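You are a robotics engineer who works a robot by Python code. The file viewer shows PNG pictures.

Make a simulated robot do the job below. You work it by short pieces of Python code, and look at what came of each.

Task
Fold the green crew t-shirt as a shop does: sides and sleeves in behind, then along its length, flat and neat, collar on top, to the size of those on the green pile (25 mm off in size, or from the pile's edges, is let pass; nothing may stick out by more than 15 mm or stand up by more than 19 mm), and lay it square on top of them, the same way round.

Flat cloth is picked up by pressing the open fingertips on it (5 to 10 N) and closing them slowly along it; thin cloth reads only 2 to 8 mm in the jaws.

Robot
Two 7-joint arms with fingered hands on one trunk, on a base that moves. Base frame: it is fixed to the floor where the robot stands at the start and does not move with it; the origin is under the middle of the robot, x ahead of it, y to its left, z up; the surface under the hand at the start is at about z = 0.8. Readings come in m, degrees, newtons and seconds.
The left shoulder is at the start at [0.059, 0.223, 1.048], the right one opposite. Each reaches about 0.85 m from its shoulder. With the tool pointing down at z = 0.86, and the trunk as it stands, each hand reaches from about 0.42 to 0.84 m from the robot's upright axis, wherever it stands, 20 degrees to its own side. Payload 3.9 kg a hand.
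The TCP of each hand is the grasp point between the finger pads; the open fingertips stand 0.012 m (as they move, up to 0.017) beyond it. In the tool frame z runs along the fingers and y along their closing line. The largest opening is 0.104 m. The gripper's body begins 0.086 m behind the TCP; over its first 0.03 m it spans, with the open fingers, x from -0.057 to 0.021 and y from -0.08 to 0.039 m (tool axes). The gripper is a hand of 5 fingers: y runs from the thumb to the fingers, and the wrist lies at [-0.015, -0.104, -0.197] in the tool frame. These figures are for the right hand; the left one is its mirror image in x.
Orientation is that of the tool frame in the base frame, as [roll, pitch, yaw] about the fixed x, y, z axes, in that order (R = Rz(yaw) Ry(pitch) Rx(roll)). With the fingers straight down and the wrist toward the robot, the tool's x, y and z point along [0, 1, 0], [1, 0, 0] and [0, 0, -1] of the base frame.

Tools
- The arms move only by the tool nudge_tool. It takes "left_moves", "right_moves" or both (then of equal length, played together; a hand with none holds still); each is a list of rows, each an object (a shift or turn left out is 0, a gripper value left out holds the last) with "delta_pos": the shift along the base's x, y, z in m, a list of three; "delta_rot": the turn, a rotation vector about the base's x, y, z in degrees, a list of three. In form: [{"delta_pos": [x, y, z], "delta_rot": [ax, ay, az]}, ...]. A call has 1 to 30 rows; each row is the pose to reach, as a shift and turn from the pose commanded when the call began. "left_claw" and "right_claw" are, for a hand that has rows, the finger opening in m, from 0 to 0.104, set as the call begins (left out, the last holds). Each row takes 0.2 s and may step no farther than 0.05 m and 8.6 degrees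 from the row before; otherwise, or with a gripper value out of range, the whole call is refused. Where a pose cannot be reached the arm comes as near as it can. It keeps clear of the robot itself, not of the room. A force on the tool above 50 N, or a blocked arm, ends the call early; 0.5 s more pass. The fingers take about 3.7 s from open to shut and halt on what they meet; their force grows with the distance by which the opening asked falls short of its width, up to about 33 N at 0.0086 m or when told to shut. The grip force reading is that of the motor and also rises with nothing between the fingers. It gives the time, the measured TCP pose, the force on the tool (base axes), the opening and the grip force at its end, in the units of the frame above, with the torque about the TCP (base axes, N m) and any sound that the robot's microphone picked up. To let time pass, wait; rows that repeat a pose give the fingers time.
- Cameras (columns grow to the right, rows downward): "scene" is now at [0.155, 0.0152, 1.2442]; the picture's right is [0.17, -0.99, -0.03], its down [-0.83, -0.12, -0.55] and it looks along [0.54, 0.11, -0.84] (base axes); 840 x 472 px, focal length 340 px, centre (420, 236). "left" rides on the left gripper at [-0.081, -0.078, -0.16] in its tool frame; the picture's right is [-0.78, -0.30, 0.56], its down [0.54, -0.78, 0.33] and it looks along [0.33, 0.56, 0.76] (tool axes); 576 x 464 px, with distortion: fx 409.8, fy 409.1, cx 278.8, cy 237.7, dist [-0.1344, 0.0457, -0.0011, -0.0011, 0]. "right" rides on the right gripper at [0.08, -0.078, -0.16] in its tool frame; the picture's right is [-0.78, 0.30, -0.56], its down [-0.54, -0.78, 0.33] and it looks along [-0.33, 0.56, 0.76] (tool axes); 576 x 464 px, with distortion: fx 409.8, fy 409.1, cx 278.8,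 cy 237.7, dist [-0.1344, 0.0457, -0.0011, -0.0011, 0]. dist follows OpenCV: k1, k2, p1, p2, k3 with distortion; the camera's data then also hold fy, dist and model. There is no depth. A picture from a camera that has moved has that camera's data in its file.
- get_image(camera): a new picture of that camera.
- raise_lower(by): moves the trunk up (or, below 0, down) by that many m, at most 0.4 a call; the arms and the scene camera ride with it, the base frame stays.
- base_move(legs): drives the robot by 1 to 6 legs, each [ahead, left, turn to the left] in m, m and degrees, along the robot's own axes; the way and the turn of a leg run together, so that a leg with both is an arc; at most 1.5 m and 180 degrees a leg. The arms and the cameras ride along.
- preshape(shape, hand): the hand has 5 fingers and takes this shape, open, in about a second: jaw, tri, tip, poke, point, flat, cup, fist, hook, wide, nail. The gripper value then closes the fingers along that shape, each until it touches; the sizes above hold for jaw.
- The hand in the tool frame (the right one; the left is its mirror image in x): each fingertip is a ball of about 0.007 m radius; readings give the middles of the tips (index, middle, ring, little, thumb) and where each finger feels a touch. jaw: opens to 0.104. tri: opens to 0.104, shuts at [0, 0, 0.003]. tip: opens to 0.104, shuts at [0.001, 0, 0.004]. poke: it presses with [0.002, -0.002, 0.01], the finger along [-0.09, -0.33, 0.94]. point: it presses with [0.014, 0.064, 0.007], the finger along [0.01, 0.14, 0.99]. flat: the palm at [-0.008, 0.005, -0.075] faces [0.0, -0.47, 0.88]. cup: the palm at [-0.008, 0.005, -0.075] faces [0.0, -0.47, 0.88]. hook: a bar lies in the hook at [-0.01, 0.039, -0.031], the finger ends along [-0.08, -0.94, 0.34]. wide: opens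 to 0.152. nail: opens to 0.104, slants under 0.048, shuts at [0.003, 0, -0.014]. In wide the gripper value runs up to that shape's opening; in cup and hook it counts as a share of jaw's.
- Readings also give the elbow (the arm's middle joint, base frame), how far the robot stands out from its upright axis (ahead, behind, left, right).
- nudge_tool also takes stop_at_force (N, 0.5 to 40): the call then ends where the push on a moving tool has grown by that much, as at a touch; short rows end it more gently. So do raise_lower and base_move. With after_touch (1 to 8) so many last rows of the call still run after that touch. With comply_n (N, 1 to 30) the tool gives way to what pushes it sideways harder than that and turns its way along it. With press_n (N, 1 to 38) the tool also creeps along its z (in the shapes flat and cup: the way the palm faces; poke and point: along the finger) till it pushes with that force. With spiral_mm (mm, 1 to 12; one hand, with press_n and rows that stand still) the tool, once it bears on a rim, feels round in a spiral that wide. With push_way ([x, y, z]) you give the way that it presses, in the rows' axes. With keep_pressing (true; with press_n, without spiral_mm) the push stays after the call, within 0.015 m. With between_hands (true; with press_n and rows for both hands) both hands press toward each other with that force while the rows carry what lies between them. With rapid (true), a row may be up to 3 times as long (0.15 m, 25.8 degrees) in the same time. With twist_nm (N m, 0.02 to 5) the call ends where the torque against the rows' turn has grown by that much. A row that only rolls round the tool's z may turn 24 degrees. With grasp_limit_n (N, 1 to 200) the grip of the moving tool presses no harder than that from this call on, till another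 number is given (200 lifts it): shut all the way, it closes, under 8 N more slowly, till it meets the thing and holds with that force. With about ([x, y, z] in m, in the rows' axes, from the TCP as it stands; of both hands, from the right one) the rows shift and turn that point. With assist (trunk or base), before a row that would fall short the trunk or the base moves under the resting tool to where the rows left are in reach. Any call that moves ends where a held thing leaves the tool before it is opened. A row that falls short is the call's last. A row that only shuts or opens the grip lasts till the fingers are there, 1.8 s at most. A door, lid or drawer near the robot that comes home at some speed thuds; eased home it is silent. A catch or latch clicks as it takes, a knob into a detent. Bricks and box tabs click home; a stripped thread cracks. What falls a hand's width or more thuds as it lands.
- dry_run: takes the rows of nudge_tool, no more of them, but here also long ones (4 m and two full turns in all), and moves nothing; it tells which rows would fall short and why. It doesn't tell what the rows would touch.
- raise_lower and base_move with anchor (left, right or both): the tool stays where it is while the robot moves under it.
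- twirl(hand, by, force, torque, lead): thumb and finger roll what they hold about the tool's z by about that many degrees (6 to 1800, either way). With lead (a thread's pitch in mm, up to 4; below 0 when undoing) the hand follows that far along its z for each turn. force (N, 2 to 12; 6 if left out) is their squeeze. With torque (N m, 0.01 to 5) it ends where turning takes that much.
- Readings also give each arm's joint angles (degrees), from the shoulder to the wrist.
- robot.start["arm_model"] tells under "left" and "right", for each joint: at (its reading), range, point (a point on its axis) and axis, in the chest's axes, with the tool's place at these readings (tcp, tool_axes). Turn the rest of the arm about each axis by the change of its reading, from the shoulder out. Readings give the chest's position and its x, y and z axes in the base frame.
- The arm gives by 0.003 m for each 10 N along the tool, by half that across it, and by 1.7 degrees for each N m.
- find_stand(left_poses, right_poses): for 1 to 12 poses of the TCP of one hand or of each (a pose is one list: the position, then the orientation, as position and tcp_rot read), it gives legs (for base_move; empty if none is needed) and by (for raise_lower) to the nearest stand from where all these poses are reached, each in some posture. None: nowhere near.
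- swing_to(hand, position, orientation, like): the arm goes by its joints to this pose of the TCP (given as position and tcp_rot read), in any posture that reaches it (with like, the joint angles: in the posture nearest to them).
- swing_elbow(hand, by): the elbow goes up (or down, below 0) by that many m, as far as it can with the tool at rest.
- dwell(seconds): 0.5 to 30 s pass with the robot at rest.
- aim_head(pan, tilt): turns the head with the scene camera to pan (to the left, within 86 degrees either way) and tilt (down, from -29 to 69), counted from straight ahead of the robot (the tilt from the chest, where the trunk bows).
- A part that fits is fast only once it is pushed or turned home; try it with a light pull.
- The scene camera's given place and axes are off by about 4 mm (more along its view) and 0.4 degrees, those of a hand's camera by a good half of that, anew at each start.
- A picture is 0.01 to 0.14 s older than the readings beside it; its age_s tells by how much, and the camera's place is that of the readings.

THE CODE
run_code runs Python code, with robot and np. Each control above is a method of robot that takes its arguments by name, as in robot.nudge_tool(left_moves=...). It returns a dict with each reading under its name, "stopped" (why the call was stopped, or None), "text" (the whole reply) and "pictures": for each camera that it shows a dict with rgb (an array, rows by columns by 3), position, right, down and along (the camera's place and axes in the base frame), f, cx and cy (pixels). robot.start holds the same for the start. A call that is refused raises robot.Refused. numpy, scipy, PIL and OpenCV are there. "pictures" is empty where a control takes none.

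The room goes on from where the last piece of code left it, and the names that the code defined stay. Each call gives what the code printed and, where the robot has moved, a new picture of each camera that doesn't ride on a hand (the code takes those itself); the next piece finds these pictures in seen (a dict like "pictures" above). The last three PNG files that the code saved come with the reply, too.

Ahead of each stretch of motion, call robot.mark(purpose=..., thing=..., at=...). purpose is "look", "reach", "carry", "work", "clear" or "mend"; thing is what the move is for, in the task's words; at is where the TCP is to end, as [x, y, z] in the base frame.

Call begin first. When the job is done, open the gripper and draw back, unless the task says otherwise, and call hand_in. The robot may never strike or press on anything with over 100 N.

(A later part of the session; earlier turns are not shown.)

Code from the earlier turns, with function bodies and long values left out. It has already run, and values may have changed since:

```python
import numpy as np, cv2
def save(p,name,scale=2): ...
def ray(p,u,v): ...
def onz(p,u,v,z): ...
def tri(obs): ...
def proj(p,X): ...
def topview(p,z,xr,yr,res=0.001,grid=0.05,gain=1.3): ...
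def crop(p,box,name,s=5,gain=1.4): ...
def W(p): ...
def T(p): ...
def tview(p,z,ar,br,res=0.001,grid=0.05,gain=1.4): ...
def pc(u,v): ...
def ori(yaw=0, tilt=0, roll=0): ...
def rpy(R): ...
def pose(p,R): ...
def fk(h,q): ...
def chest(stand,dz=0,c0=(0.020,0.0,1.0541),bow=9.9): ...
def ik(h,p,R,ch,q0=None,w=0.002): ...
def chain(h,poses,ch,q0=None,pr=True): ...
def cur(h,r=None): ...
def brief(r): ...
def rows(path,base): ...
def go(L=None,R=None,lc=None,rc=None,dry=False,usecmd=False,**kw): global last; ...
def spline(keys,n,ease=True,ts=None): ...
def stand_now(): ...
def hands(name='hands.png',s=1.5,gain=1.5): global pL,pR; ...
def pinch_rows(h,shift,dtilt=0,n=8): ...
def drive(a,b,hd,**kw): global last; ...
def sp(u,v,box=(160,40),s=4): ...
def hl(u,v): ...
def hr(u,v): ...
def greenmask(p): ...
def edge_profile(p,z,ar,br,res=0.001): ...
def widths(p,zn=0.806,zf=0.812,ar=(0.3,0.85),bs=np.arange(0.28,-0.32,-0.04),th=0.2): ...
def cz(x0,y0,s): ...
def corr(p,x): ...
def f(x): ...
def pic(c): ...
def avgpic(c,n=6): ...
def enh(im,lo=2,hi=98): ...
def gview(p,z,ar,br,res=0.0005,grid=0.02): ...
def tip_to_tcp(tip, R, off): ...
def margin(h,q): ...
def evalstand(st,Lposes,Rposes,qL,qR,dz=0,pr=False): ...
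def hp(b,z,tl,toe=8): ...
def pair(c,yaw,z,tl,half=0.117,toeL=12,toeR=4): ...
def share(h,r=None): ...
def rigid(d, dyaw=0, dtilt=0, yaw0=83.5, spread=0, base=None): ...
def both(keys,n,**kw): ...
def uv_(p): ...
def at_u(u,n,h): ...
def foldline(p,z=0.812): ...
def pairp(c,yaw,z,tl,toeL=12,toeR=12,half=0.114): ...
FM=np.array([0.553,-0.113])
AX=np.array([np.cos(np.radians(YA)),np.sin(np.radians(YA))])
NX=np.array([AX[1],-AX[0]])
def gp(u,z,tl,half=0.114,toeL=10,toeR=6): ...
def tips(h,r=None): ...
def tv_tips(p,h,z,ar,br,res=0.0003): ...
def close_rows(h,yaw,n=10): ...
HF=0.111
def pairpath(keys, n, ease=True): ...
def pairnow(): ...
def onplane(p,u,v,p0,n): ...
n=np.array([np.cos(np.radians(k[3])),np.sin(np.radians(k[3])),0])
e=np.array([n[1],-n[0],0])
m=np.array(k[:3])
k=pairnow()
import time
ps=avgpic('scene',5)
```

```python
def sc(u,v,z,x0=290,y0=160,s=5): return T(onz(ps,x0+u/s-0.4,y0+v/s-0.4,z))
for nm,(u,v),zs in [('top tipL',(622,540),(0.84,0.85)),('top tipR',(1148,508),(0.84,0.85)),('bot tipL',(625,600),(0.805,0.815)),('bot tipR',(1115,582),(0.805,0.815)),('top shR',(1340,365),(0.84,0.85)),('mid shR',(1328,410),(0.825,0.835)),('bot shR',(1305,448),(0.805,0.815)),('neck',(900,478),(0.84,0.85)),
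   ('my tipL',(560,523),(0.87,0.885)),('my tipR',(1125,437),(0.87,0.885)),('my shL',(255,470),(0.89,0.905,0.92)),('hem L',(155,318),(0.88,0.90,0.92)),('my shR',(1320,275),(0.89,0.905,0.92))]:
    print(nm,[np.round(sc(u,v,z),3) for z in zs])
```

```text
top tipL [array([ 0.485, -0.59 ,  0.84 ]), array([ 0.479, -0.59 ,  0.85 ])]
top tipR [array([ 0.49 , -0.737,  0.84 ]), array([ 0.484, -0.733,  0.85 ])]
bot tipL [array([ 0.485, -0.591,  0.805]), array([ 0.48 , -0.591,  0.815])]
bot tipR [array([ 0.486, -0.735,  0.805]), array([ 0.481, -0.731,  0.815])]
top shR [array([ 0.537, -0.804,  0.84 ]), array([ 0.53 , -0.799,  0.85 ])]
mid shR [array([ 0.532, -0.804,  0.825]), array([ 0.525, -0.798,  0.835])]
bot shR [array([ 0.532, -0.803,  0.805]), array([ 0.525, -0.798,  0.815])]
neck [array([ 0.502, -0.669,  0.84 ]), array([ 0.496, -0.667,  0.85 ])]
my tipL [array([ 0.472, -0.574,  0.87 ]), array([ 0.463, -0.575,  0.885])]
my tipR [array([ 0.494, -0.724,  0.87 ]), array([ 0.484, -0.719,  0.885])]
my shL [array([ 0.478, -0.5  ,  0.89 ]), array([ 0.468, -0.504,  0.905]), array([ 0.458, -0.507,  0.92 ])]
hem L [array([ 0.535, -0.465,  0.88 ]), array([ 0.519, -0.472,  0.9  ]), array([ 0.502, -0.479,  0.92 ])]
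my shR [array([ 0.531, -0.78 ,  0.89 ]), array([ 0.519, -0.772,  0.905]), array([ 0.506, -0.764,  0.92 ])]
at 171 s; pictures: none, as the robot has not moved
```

```python
crop(ps,(230,0,380,280),'c.png',5,2.2)
im=np.asarray(ps['rgb']).astype(float)
g=im[...,1]-0.5*(im[...,0]+im[...,2])
for v in (5,30,60,100,140,180,215,230,245):
    row=g[v,200:700]; idx=np.where(row>7)[0]
    if len(idx):
        ul,ur=200+idx[0]-0.5,200+idx[-1]+0.5
        print(v,ul,ur,'L',[np.round(onplane(ps,ul,v,[a,0,0],np.array([1,0,0.]))[1:],3) for a in (0.475,0.495,0.515)],'R',[np.round(onplane(ps,ur,v,[a,0,0],np.array([1,0,0.]))[1:],3) for a in (0.495,0.515)])
```

```text
5 250.5 684.5 L [array([-0.497,  1.161]), array([-0.489,  1.154]), array([-0.481,  1.147])] R [array([-0.775,  1.151]), array([-0.79 ,  1.144])]
30 256.5 668.5 L [array([-0.495,  1.147]), array([-0.487,  1.139]), array([-0.479,  1.131])] R [array([-0.773,  1.135]), array([-0.788,  1.127])]
60 265.5 652.5 L [array([-0.494,  1.128]), array([-0.486,  1.119]), array([-0.478,  1.109])] R [array([-0.774,  1.114]), array([-0.788,  1.104])]
100 279.5 625.5 L [array([-0.494,  1.099]), array([-0.486,  1.087]), array([-0.478,  1.075])] R [array([-0.769,  1.081]), array([-0.783,  1.069])]
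140 291.5 599.5 L [array([-0.492,  1.063]), array([-0.484,  1.048]), array([-0.475,  1.033])] R [array([-0.765,  1.041]), array([-0.779,  1.025])]
180 305.5 577.5 L [array([-0.491,  1.018]), array([-0.483,  0.999]), array([-0.475,  0.98 ])] R [array([-0.763,  0.99 ]), array([-0.777,  0.97 ])]
215 316.5 554.5 L [array([-0.489,  0.968]), array([-0.481,  0.944]), array([-0.472,  0.921])] R [array([-0.758,  0.933]), array([-0.771,  0.909])]
230 326.5 558.5 L [array([-0.494,  0.942]), array([-0.486,  0.916]), array([-0.478,  0.89 ])] R [array([-0.772,  0.903]), array([-0.787,  0.876])]
245 334.5 551.5 L [array([-0.497,  0.912]), array([-0.489,  0.884]), array([-0.481,  0.856])] R [array([-0.774,  0.87 ]), array([-0.788,  0.841])]
at 171 s; pictures: c.png
```

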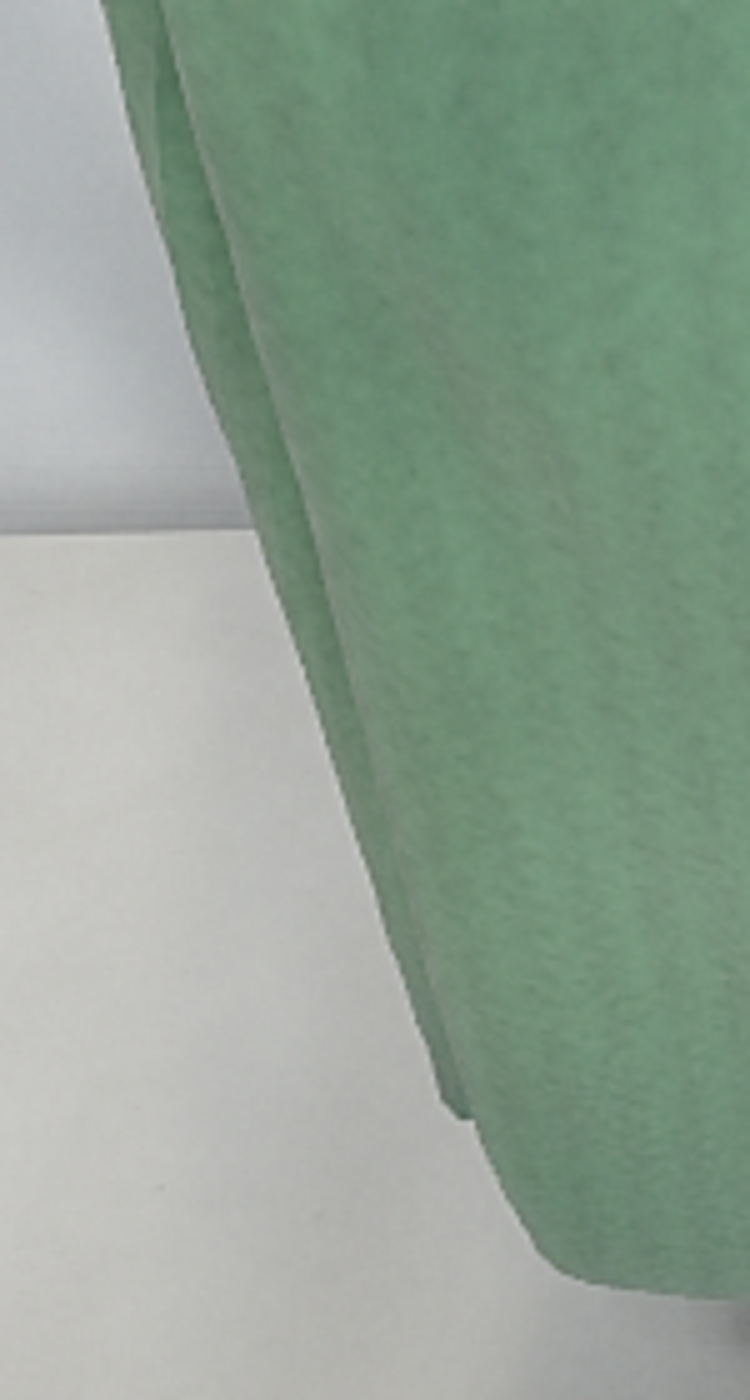

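```python
k0=pairnow()
KA=[k0,(0.488,-0.663,1.209,0,22,12,10,HF),(0.485,-0.672,1.19,0,22,12,10,HF),(0.497,-0.672,1.16,0,21,12,10,HF),(0.537,-0.672,1.133,0,19,12,10,HF),(0.60,-0.671,1.095,0,15,12,10,HF)]
KB=[(0.675,-0.669,1.04,0,8,12,10,HF),(0.735,-0.668,0.98,0,0,12,10,HF),(0.785,-0.667,0.92,0,-6,12,10,HF),(0.81,-0.667,0.885,0,-10,12,10,HF)]
L,R=pairpath(KA+KB,30)
d=go(L,R,dry=True)
L,R=pairpath(KA,18)
print([np.round(0.5*(l[0]+r_[0]),3) for l,r_ in zip(L,R)])
```

```text
every row is in reach
left fingertips at the last pose, as now bent (base frame): [[0.903, -0.4, 0.879], [0.902, -0.384, 0.88], [0.9, -0.366, 0.884], [0.904, -0.352, 0.895], [0.887, -0.397, 0.884]]
right fingertips at the last pose, as now bent (base frame): [[0.941, -0.605, 0.881], [0.948, -0.62, 0.878], [0.952, -0.637, 0.883], [0.96, -0.65, 0.895], [0.928, -0.618, 0.885]]
[array([ 0.492, -0.645,  1.214]), array([ 0.49 , -0.654,  1.213]), array([ 0.488, -0.662,  1.21 ]), array([ 0.486, -0.669,  1.201]), array([ 0.485, -0.672,  1.188]), array([ 0.488, -0.673,  1.175]), array([ 0.494, -0.672,  1.163]), array([ 0.504, -0.672,  1.153]), array([ 0.515, -0.671,  1.145]), array([ 0.527, -0.672,  1.138]), array([ 0.539, -0.672,  1.132]), array([ 0.551, -0.672,  1.125]), array([ 0.562, -0.672,  1.119]), array([ 0.571, -0.672,  1.113]), array([ 0.58 , -0.672,  1.108]), array([ 0.588, -0.671,  1.103]), array([ 0.595, -0.671,  1.098]), array([ 0.6  , -0.671,  1.095])]
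at 171 s; pictures: scene
```

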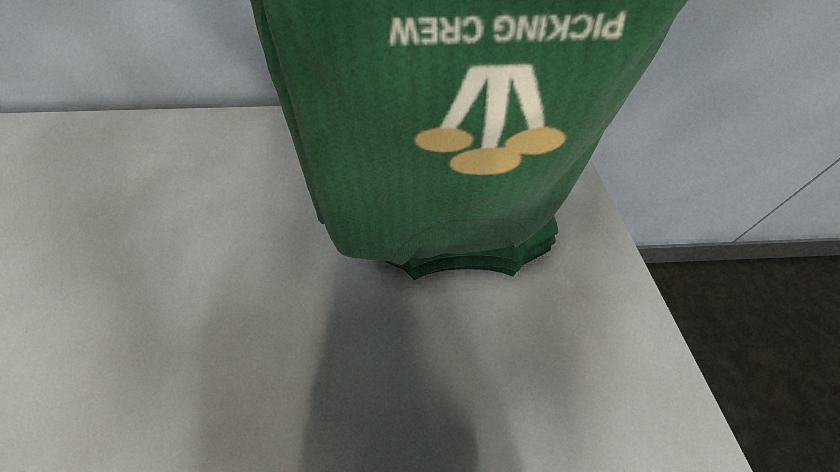

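```python
KA=[k0,(0.488,-0.663,1.209,0,22,12,10,HF),(0.485,-0.672,1.19,0,22,12,10,HF),(0.494,-0.672,1.16,0,21,12,10,HF),(0.529,-0.672,1.135,0,19,12,10,HF),(0.60,-0.671,1.095,0,15,12,10,HF)]
robot.mark(purpose="carry",thing="folded green t-shirt onto the green pile",at=[float(x) for x in W([0.81,-0.778,0.885])])
L,R=pairpath(KA,18)
r=go(L,R)
time.sleep(1.0)
ps=avgpic('scene',5); crop(ps,(300,0,660,310),'c.png',4,2.0)
hands()
```

```text
t 175.7 stopped None
  left [ 0.5998 -0.5594  1.0946] yaw,tilt,roll [-12.2  14.5   3.2] F [-0.  -0.1 -0.4] w 0.0 gf 32.7 q [135  30 -90 109  75 -82  71]
  right [ 0.5994 -0.7808  1.0948] yaw,tilt,roll [10.6 15.1 -2.6] F [ 0.1 -0.1  0.1] w 0.0 gf 33.1 q [116  50 -68 113  72 -86  48]
  | left joints allow a turn about the tool's z of: [160.0, -140.0]
  | right joints allow a turn about the tool's z of: [150.0, -180.0]
at 176 s; pictures: scene, c.png, hands.png
```

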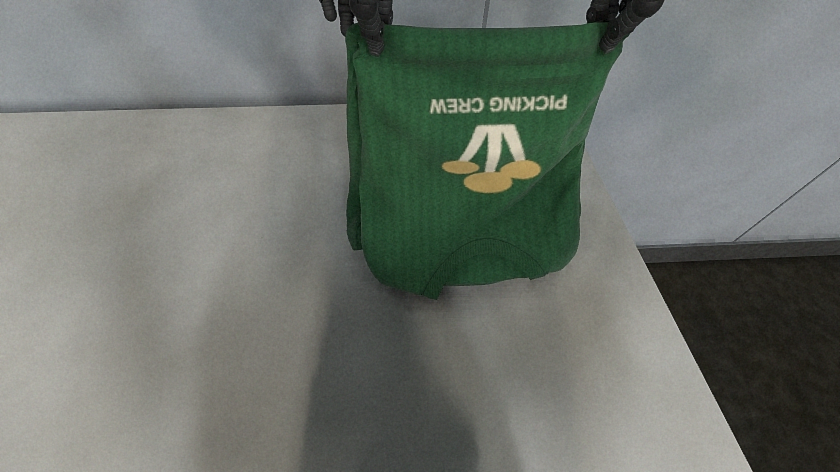

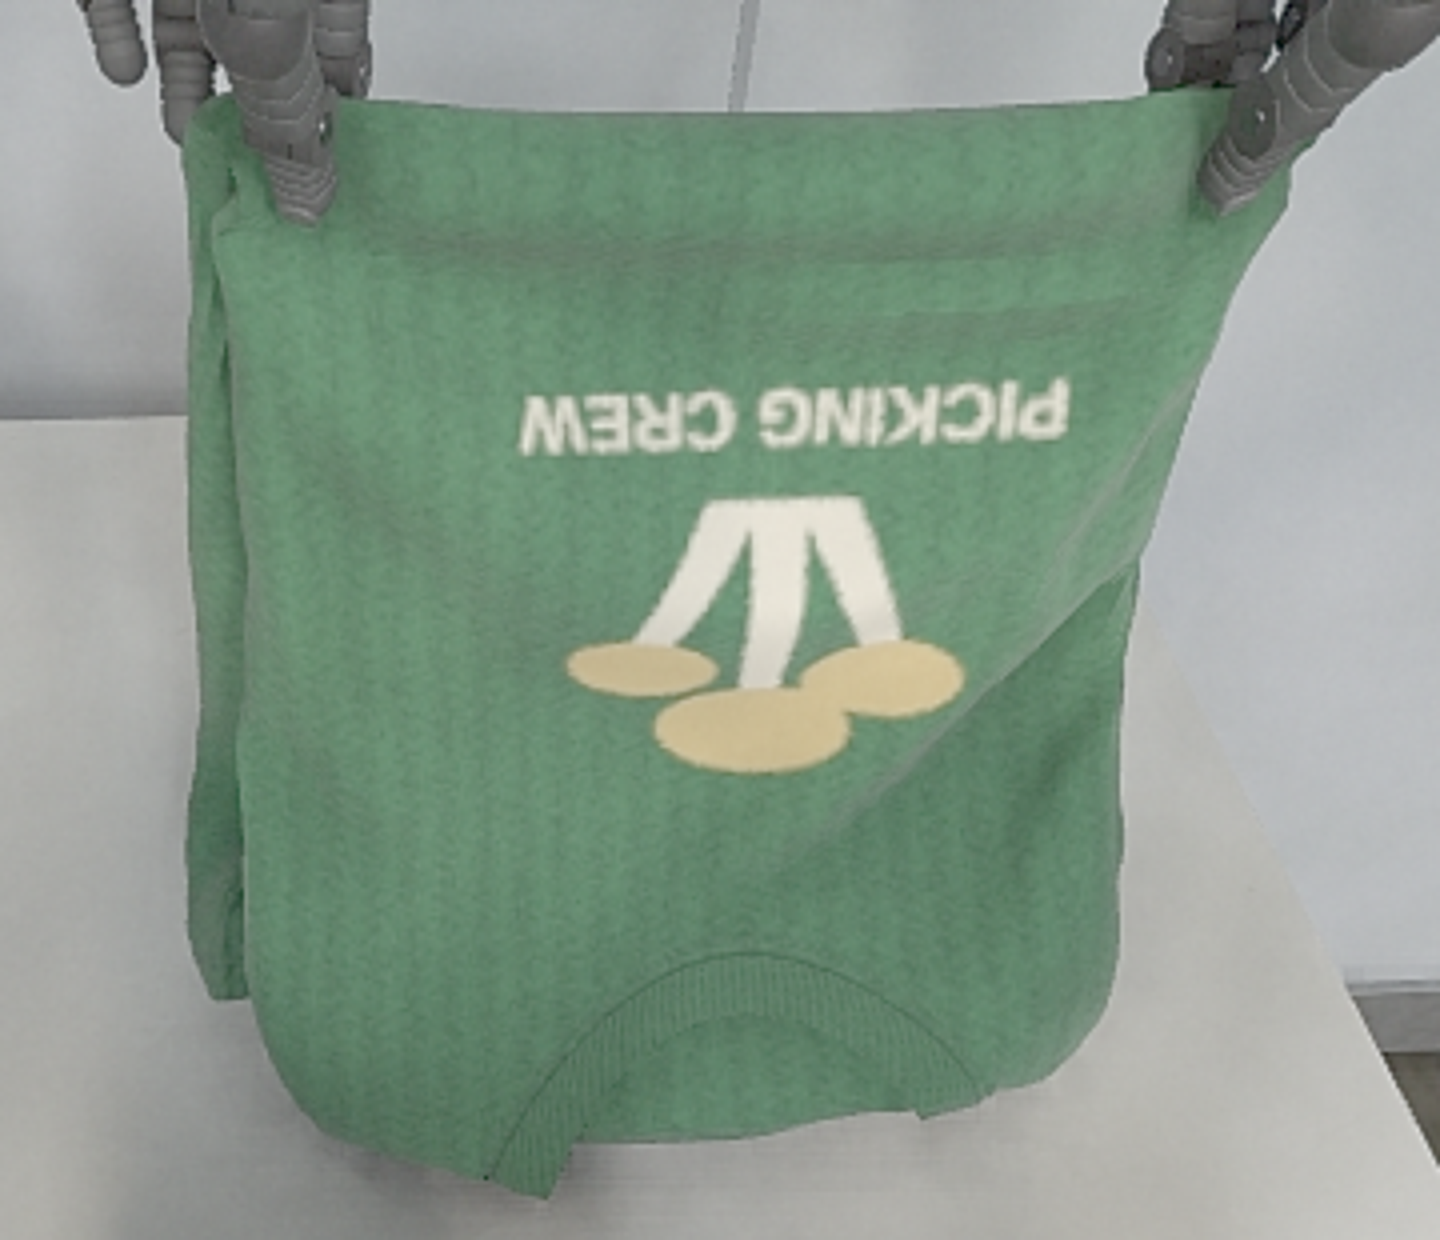

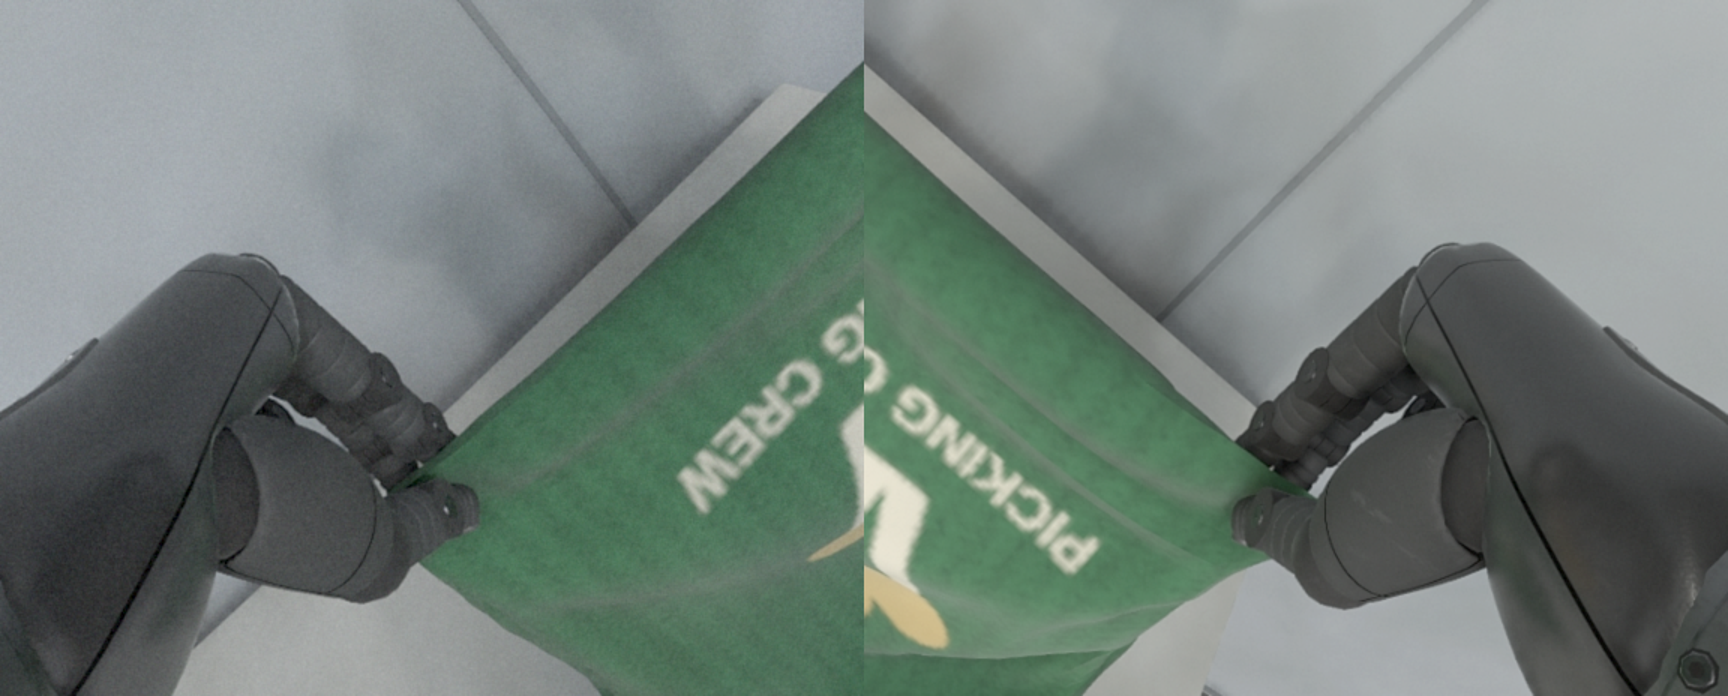

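```python
def s4(u,v,z): return np.round(sc(u,v,z,300,0,4),3)
for nm,(u,v),zs in [('tipL',(548,1198),(0.82,0.84,0.86)),('tipR',(922,1118),(0.82,0.84,0.86)),('neck back',(760,1135),(0.84,0.86)),('neck front',(745,1012),(0.86,0.875)),('shL',(320,1130),(0.84,0.86,0.88)),('eL',(245,960),(0.86,0.88,0.9)),('hemL',(212,998),(0.84,0.86,0.88)),('hemL2',(188,880),(0.85,0.87,0.89)),('shR',(1095,1030),(0.84,0.86,0.88)),('eR',(1120,900),(0.86,0.88,0.9))]:
    print(nm,[s4(u,v,z) for z in zs])
crop(ps,(330,200,600,315),'c.png',6,2.2)
```

```text
tipL [array([ 0.447, -0.62 ,  0.82 ]), array([ 0.437, -0.618,  0.84 ]), array([ 0.427, -0.617,  0.86 ])]
tipR [array([ 0.473, -0.753,  0.82 ]), array([ 0.462, -0.746,  0.84 ]), array([ 0.451, -0.738,  0.86 ])]
neck back [array([ 0.457, -0.69 ,  0.84 ]), array([ 0.447, -0.685,  0.86 ])]
neck front [array([ 0.493, -0.687,  0.86 ]), array([ 0.483, -0.684,  0.875])]
shL [array([ 0.464, -0.544,  0.84 ]), array([ 0.453, -0.546,  0.86 ]), array([ 0.442, -0.549,  0.88 ])]
eL [array([ 0.52 , -0.518,  0.86 ]), array([ 0.506, -0.522,  0.88 ]), array([ 0.491, -0.526,  0.9  ])]
hemL [array([ 0.519, -0.504,  0.84 ]), array([ 0.505, -0.508,  0.86 ]), array([ 0.491, -0.512,  0.88 ])]
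hemL2 [array([ 0.565, -0.493,  0.85 ]), array([ 0.549, -0.498,  0.87 ]), array([ 0.532, -0.503,  0.89 ])]
shR [array([ 0.495, -0.814,  0.84 ]), array([ 0.482, -0.803,  0.86 ]), array([ 0.47 , -0.792,  0.88 ])]
eR [array([ 0.536, -0.829,  0.86 ]), array([ 0.521, -0.816,  0.88 ]), array([ 0.506, -0.804,  0.9  ])]
at 176 s; pictures: c.png
```

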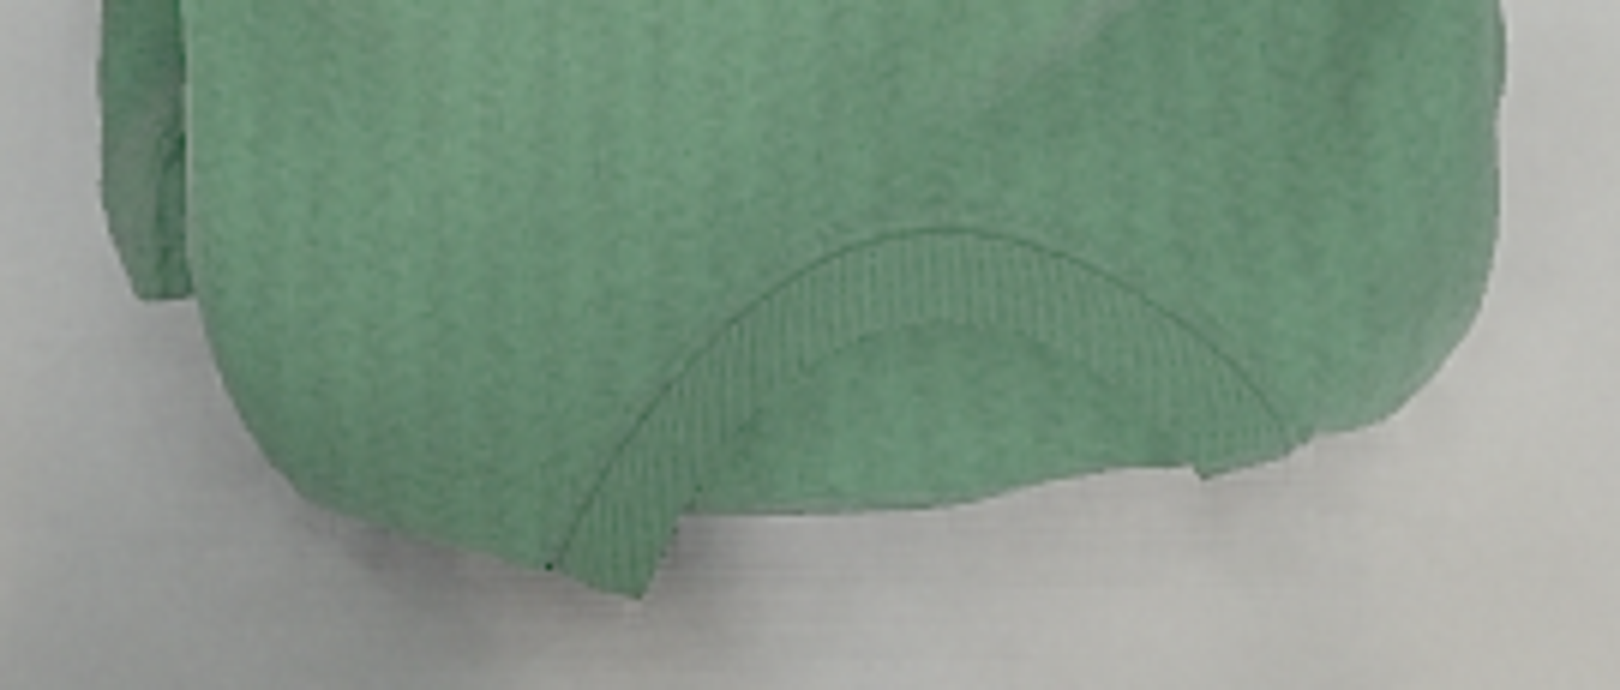

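```python
def camat(h,p,R):
    q=dict(pL if h=='left' else pR); p0,R0_=cur(h); M=R@R0_.T
    q['position']=W(p)+M@(np.array(q['position'])-W(p0))
    for k_ in ('right','down','along'): q[k_]=M@np.array(q[k_])
    return q
def un(X): d=np.array(X[:2])-FM; return np.round([d@AX,d@NX],3)
cL=camat('left',np.array([0.4482,-0.0144,0.9106]),ori(63.7,9.6,3.5)); cR=camat('right',np.array([0.6681,-0.0584,0.9085]),ori(83.3,10.1,0.1))
for nm,c,pts,x0 in (('near',cL,[(375,298),(405,420),(470,540),(600,695)],0),('far by left',cL,[(590,26),(700,22),(860,30)],0),('far',cR,[(1265,197),(1290,235),(1275,350),(1220,540),(1178,693)],864)):
    for z in (0.812,0.82):
        print(nm,z,[un(T(onz(c,(u-x0)/1.5,v/1.5,z))) for u,v in pts])
cL=camat('left',np.array([0.4415,-0.0836,0.8501]),ori(72.9,11.3,-0.1)); cR=camat('right',np.array([0.6672,-0.1098,0.8507]),ori(89.3,10.9,0.1))
for nm,c,pts,x0 in (('near',cL,[(298,205),(305,255),(365,435),(425,553)],0),('far',cR,[(1350,140),(1378,175),(1370,260),(1305,440),(1275,540)],864)):
    for z in (0.812,0.82):
        print(nm,z,[un(T(onz(c,(u-x0)/1.5,v/1.5,z))) for u,v in pts])
print('tips',un([0.533,0.245]),un([0.683,0.223]),'pinches',un([0.4476,-0.0649]),un([0.6679,-0.0915]))
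```

```text
near 0.812 [array([ 0.32 , -0.111]), array([ 0.215, -0.146]), array([ 0.125, -0.155]), array([ 0.033, -0.148])]
near 0.82 [array([ 0.308, -0.11 ]), array([ 0.206, -0.143]), array([ 0.119, -0.152]), array([ 0.031, -0.146])]
far by left 0.812 [array([0.328, 0.13 ]), array([0.24 , 0.143]), array([0.146, 0.149])]
far by left 0.82 [array([0.315, 0.123]), array([0.23 , 0.136]), array([0.14 , 0.141])]
far 0.812 [array([0.339, 0.102]), array([0.32 , 0.129]), array([0.214, 0.143]), array([0.088, 0.144]), array([0.019, 0.145])]
far 0.82 [array([0.327, 0.099]), array([0.308, 0.126]), array([0.205, 0.14 ]), array([0.084, 0.14 ]), array([0.017, 0.141])]
near 0.812 [array([ 0.324, -0.138]), array([ 0.257, -0.147]), array([ 0.088, -0.152]), array([ 0.018, -0.146])]
near 0.82 [array([ 0.304, -0.135]), array([ 0.241, -0.143]), array([ 0.079, -0.147]), array([ 0.013, -0.142])]
far 0.812 [array([0.338, 0.1  ]), array([0.326, 0.131]), array([0.224, 0.145]), array([0.071, 0.141]), array([0.021, 0.143])]
far 0.82 [array([0.319, 0.097]), array([0.307, 0.127]), array([0.21 , 0.141]), array([0.064, 0.137]), array([0.016, 0.138])]
tips [ 0.353 -0.062] [0.349 0.089] pinches [ 0.035 -0.11 ] [0.035 0.112]
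at 176 s; pictures: none, as the robot has not moved
```

```python
k0=pairnow()
L,R=pairpath([k0,(0.675,-0.670,1.065,0,9,12,10,HF),(0.738,-0.668,1.005,0,2,12,10,HF),(0.772,-0.667,0.955,0,-3,12,10,HF)],16)
r=go(L,R)
time.sleep(1.0)
ps=avgpic('scene',5); crop(ps,(320,60,620,300),'c.png',5,2.0)
hands()
```

```text
t 179.9 stopped None
  left [ 0.7716 -0.5557  0.9549] yaw,tilt,roll [-12.3  -2.8  -0.8] F [-0.3 -0.3 -0.3] w 0.0 gf 32.8 q [114  16 -95  62  82 -68  40]
  right [ 0.7726 -0.7782  0.9556] yaw,tilt,roll [ 9.8 -2.8  0.4] F [-0.5  0.2 -0.5] w 0.0 gf 33.1 q [105  27 -76  63  73 -74  24]
  | left joints allow a turn about the tool's z of: [60.0, -60.0]
  | right joints allow a turn about the tool's z of: [80.0, -50.0]
at 180 s; pictures: scene, c.png, hands.png
```

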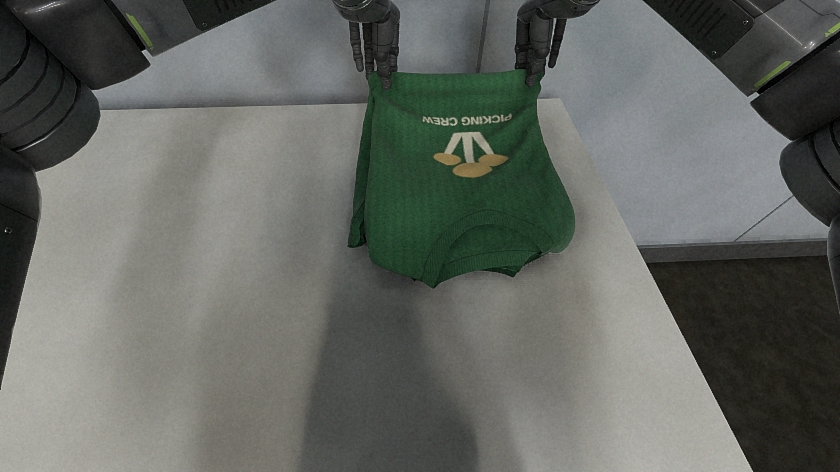

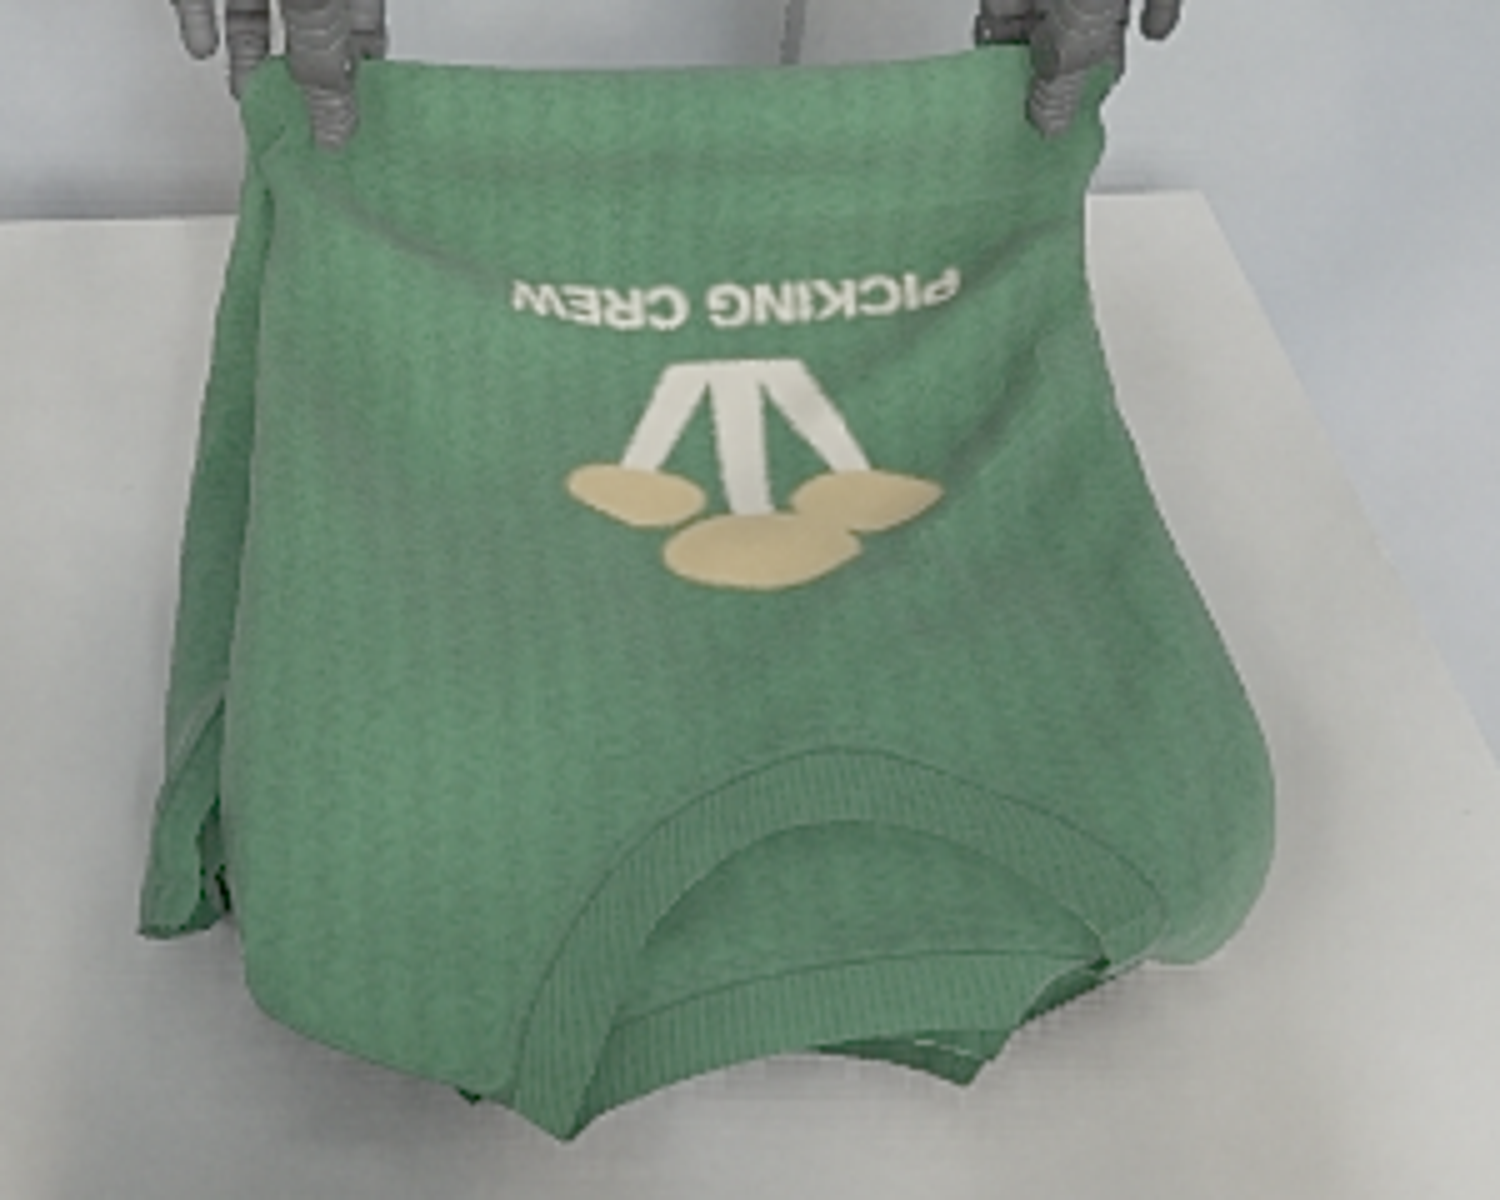

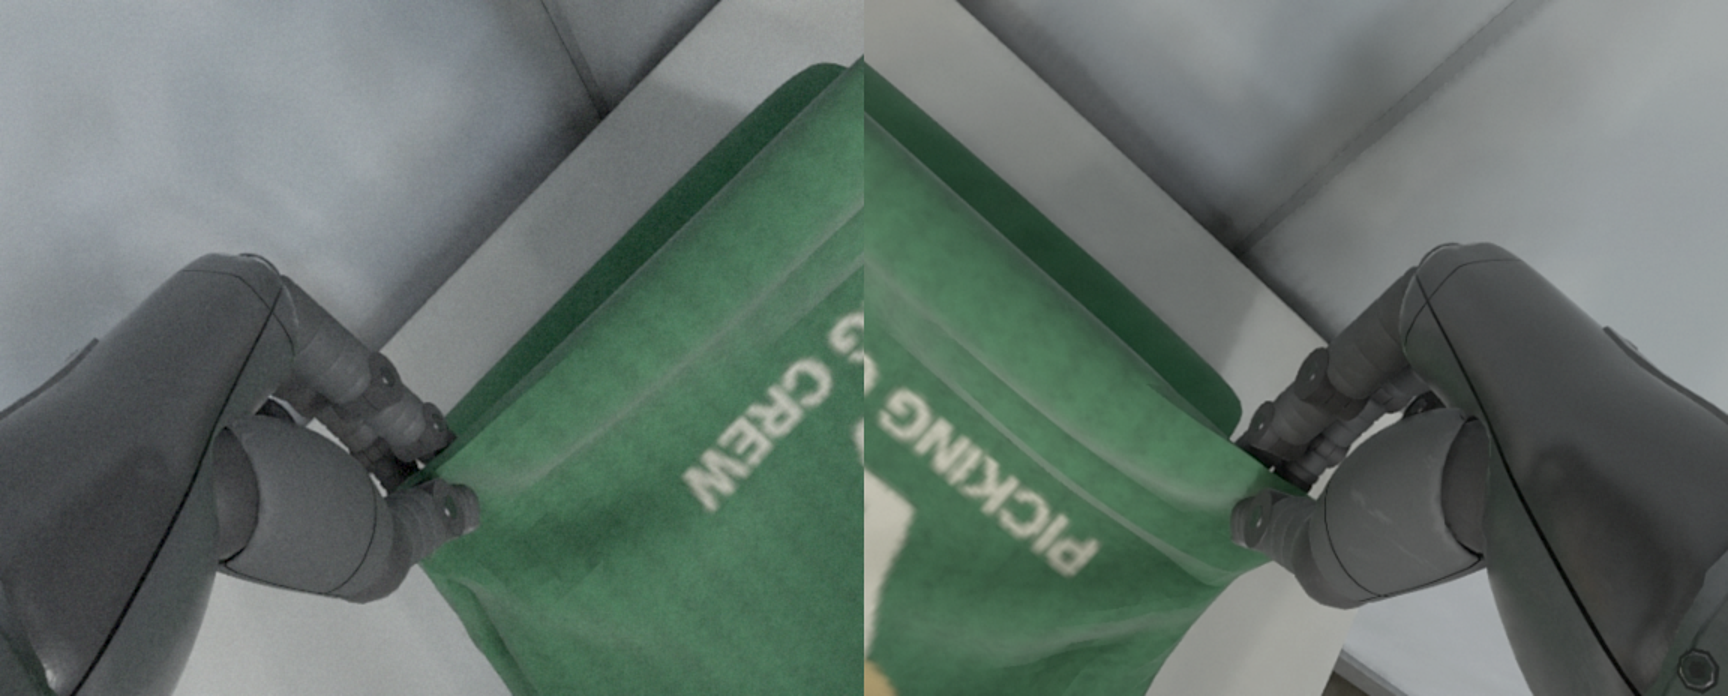

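```python
ps=avgpic('scene',10)
def s5(u,v,z): return np.round(sc(u,v,z,320,60,5),3)
for nm,(u,v),zs in [('tipL',(570,1140),(0.84,0.855,0.87)),('tipR',(1110,965),(0.855,0.87,0.885)),('back',(1010,1030),(0.855,0.87)),('neck front',(845,820),(0.87,0.885)),('shL',(250,1000),(0.85,0.865,0.88)),('eL',(222,800),(0.865,0.88)),('eL2',(245,550),(0.87,0.885,0.9)),('hemL',(142,935),(0.83,0.845,0.86)),('hemL2',(168,720),(0.84,0.855,0.87)),('hemL3',(185,520),(0.85,0.865,0.88)),('shR',(1210,962),(0.84,0.86,0.88)),('eR',(1275,820),(0.85,0.865,0.88)),('eR2',(1170,540),(0.865,0.88,0.895)),('pile tipR',(968,1085),(0.805,)),('pile tipL',(475,1102),(0.805,))]:
    print(nm,[s5(u,v,z) for z in zs])
for z in (0.845,0.855):
    print('far edge L',[np.round(T(onz(pL,u/1.5,v/1.5,z)),3) for u,v in [(450,408),(600,258),(790,78),(830,62)]])
    print('far edge R',[np.round(T(onz(pR,(u-864)/1.5,v/1.5,z)),3) for u,v in [(868,68),(1050,222),(1225,382),(1241,415)]])
print('table far',[np.round(T(onz(pL,u/1.5,v/1.5,0.7985)),3) for u,v in [(385,343),(718,2)]])
crop(ps,(400,190,600,300),'c.png',8,2.2)
crop(ps,(335,150,425,290),'c2.png',8,2.2)
```

```text
tipL [array([ 0.455, -0.615,  0.84 ]), array([ 0.447, -0.614,  0.855]), array([ 0.439, -0.613,  0.87 ])]
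tipR [array([ 0.495, -0.764,  0.855]), array([ 0.485, -0.757,  0.87 ]), array([ 0.475, -0.751,  0.885])]
back [array([ 0.475, -0.733,  0.855]), array([ 0.466, -0.727,  0.87 ])]
neck front [array([ 0.535, -0.696,  0.87 ]), array([ 0.524, -0.691,  0.885])]
shL [array([ 0.495, -0.53 ,  0.85 ]), array([ 0.485, -0.533,  0.865]), array([ 0.476, -0.535,  0.88 ])]
eL [array([ 0.552, -0.521,  0.865]), array([ 0.54 , -0.524,  0.88 ])]
eL2 [array([ 0.65 , -0.523,  0.87 ]), array([ 0.633, -0.526,  0.885]), array([ 0.617, -0.529,  0.9  ])]
hemL [array([ 0.531, -0.495,  0.83 ]), array([ 0.521, -0.498,  0.845]), array([ 0.51 , -0.502,  0.86 ])]
hemL2 [array([ 0.606, -0.498,  0.84 ]), array([ 0.592, -0.501,  0.855]), array([ 0.579, -0.505,  0.87 ])]
hemL3 [array([ 0.687, -0.499,  0.85 ]), array([ 0.67 , -0.502,  0.865]), array([ 0.653, -0.506,  0.88 ])]
shR [array([ 0.504, -0.8  ,  0.84 ]), array([ 0.492, -0.789,  0.86 ]), array([ 0.479, -0.779,  0.88 ])]
eR [array([ 0.547, -0.827,  0.85 ]), array([ 0.535, -0.818,  0.865]), array([ 0.524, -0.809,  0.88 ])]
eR2 [array([ 0.65 , -0.819,  0.865]), array([ 0.634, -0.81 ,  0.88 ]), array([ 0.618, -0.801,  0.895])]
pile tipR [array([ 0.487, -0.735,  0.805])]
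pile tipL [array([ 0.486, -0.591,  0.805])]
far edge L [array([ 0.847, -0.543,  0.845]), array([ 0.85 , -0.652,  0.845]), array([ 0.848, -0.778,  0.845]), array([ 0.839, -0.793,  0.845])]
far edge R [array([ 0.843, -0.549,  0.845]), array([ 0.848, -0.657,  0.845]), array([ 0.847, -0.775,  0.845]), array([ 0.839, -0.792,  0.845])]
far edge L [array([ 0.841, -0.546,  0.855]), array([ 0.844, -0.651,  0.855]), array([ 0.842, -0.772,  0.855]), array([ 0.833, -0.787,  0.855])]
far edge R [array([ 0.838, -0.555,  0.855]), array([ 0.842, -0.659,  0.855]), array([ 0.841, -0.773,  0.855]), array([ 0.833, -0.789,  0.855])]
table far [array([ 0.947, -0.52 ,  0.798]), array([ 0.952, -0.829,  0.798])]
at 180 s; pictures: c.png, c2.png
```

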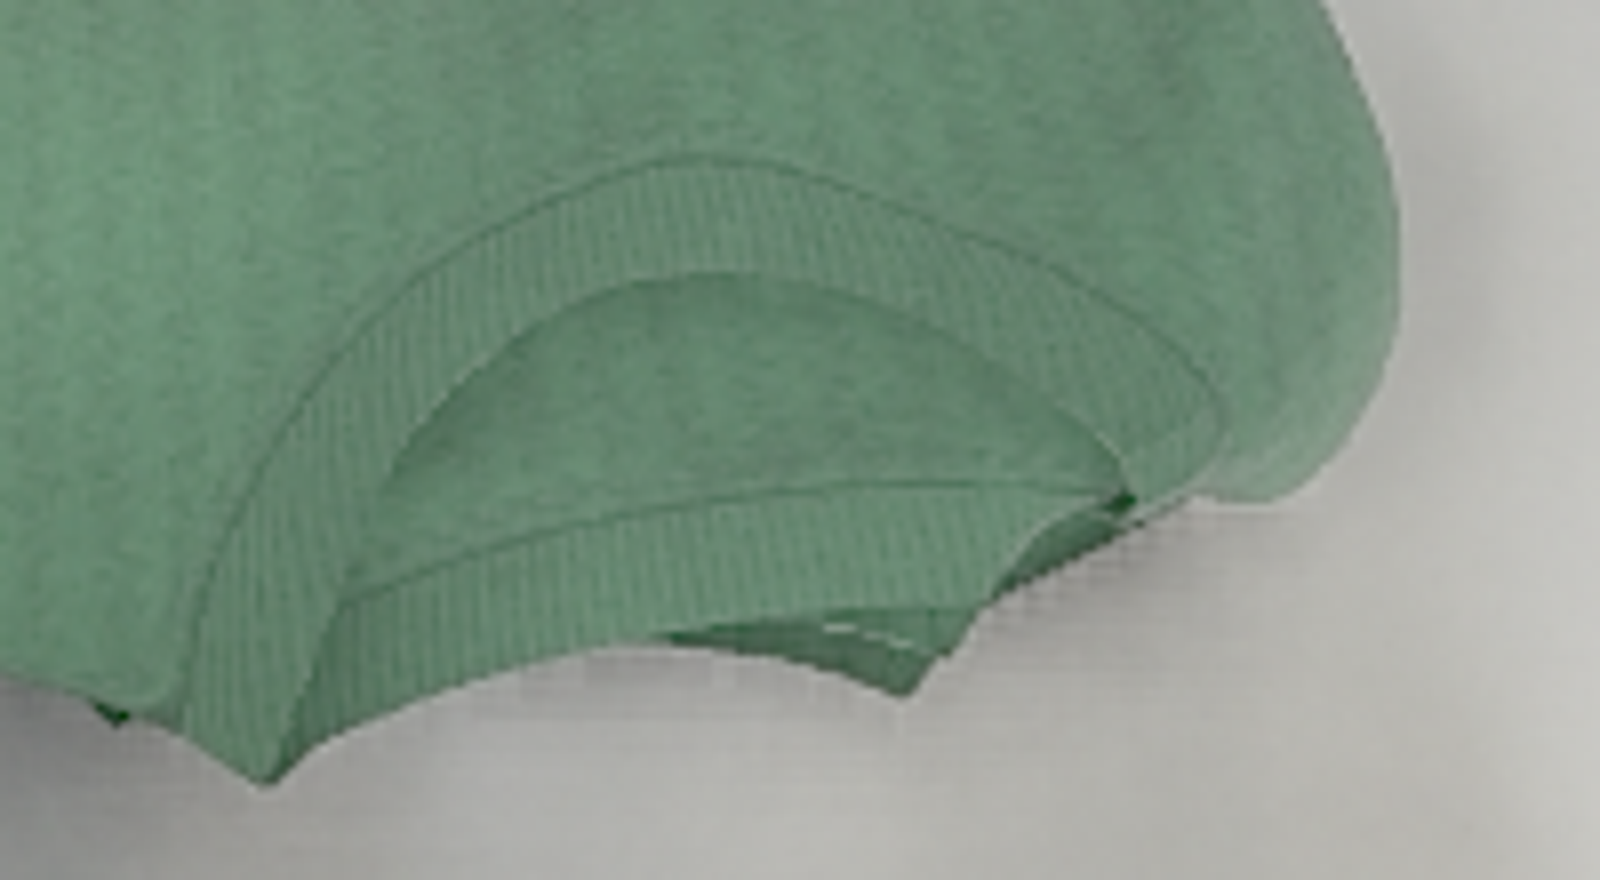

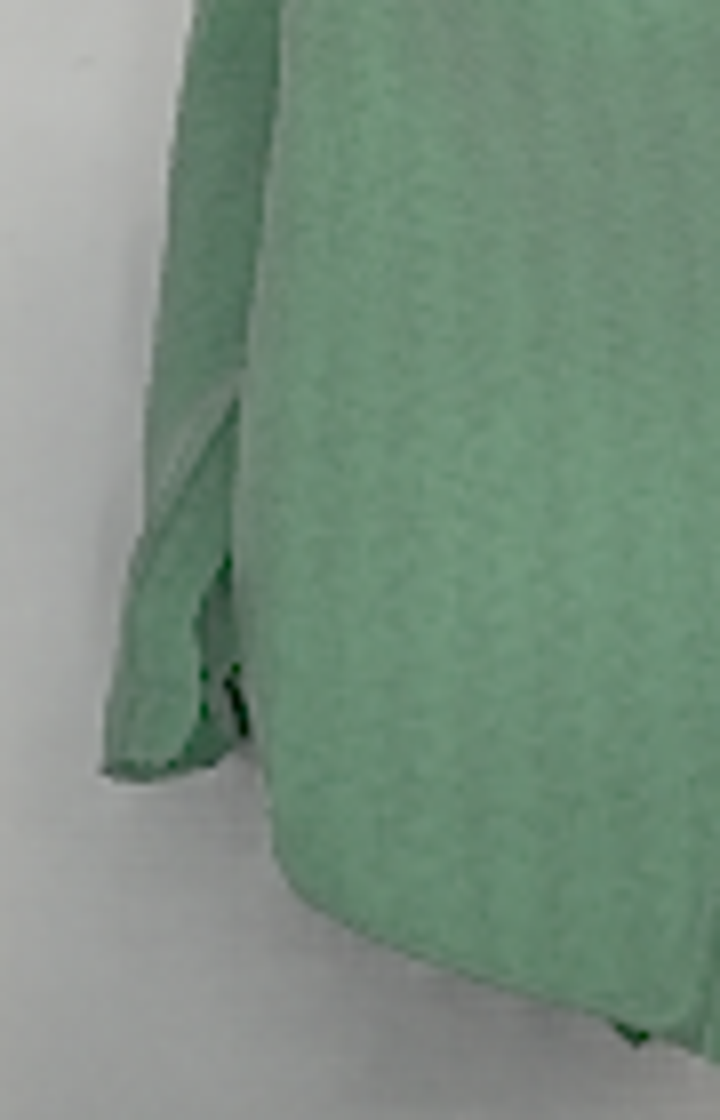

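```python
k0=pairnow()
for tl in (-8,-4,0):
    L,R=pairpath([k0,(0.800,-0.667,0.922,0,(tl-3)/2,12,10,HF),(0.822,-0.667,0.890,0,tl,12,10,HF)],8)
    print(tl); d=robot.dry_run(left_moves=rows(L,cur('left')),right_moves=rows(R,cur('right'))); print(d['text'].split('\n')[0][:400])
for a_,tl in ((0.85,5),(0.86,10),(0.87,15),(0.88,20)):
    L,R=pairpath([k0,(0.822,-0.667,0.890,0,-3,12,10,HF),(a_,-0.667,0.892,0,tl,12,10,HF)],12)
    print(a_,tl); d=robot.dry_run(left_moves=rows(L,cur('left')),right_moves=rows(R,cur('right'))); print(d['text'].split('\n')[0][:400])
```

```text
-8
every row is in reach
-4
every row is in reach
0
every row is in reach
0.85 5
every row is in reach
0.86 10
every row is in reach
0.87 15
every row is in reach
0.88 20
every row is in reach
at 180 s; pictures: scene
```

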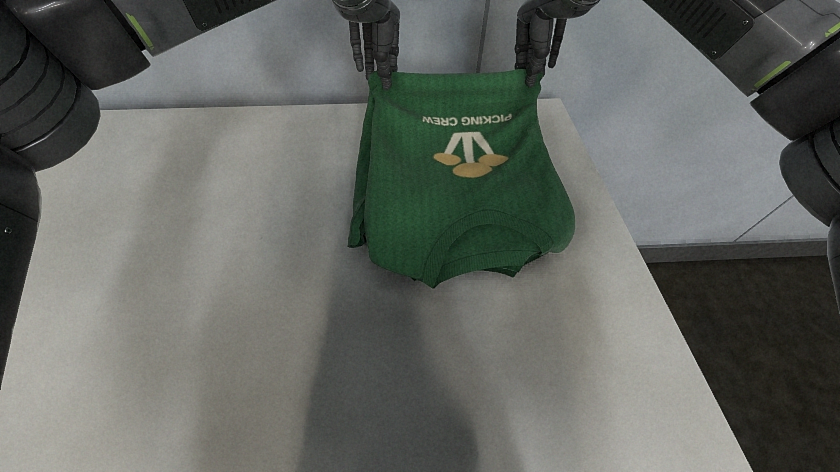

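```python
L,R=pairpath([k0,(0.801,-0.6665,0.925,0,-6,12,10,HF),(0.821,-0.666,0.892,0,-8,12,10,HF)],10)
r=go(L,R)
time.sleep(0.5)
ps=avgpic('scene',8); crop(ps,(320,60,620,300),'c.png',5,2.0)
hands()
```

```text
t 182.8 stopped None
  left [ 0.8216 -0.5553  0.8925] yaw,tilt,roll [-12.   -7.5  -1.6] F [-0.3 -0.   0.3] w 0.0 gf 33.4 q [106   4 -92  33  85 -66  22]
  right [ 0.8215 -0.7769  0.8918] yaw,tilt,roll [10.2 -8.5  1.3] F [-0.9 -0.2  0.6] w 0.0 gf 33.2 q [102  11 -75  30  76 -70   6]
  | left joints allow a turn about the tool's z of: [20.0, -30.0]
  | right joints allow a turn about the tool's z of: [40.0, -10.0]
at 187 s; pictures: scene, c.png, hands.png
```

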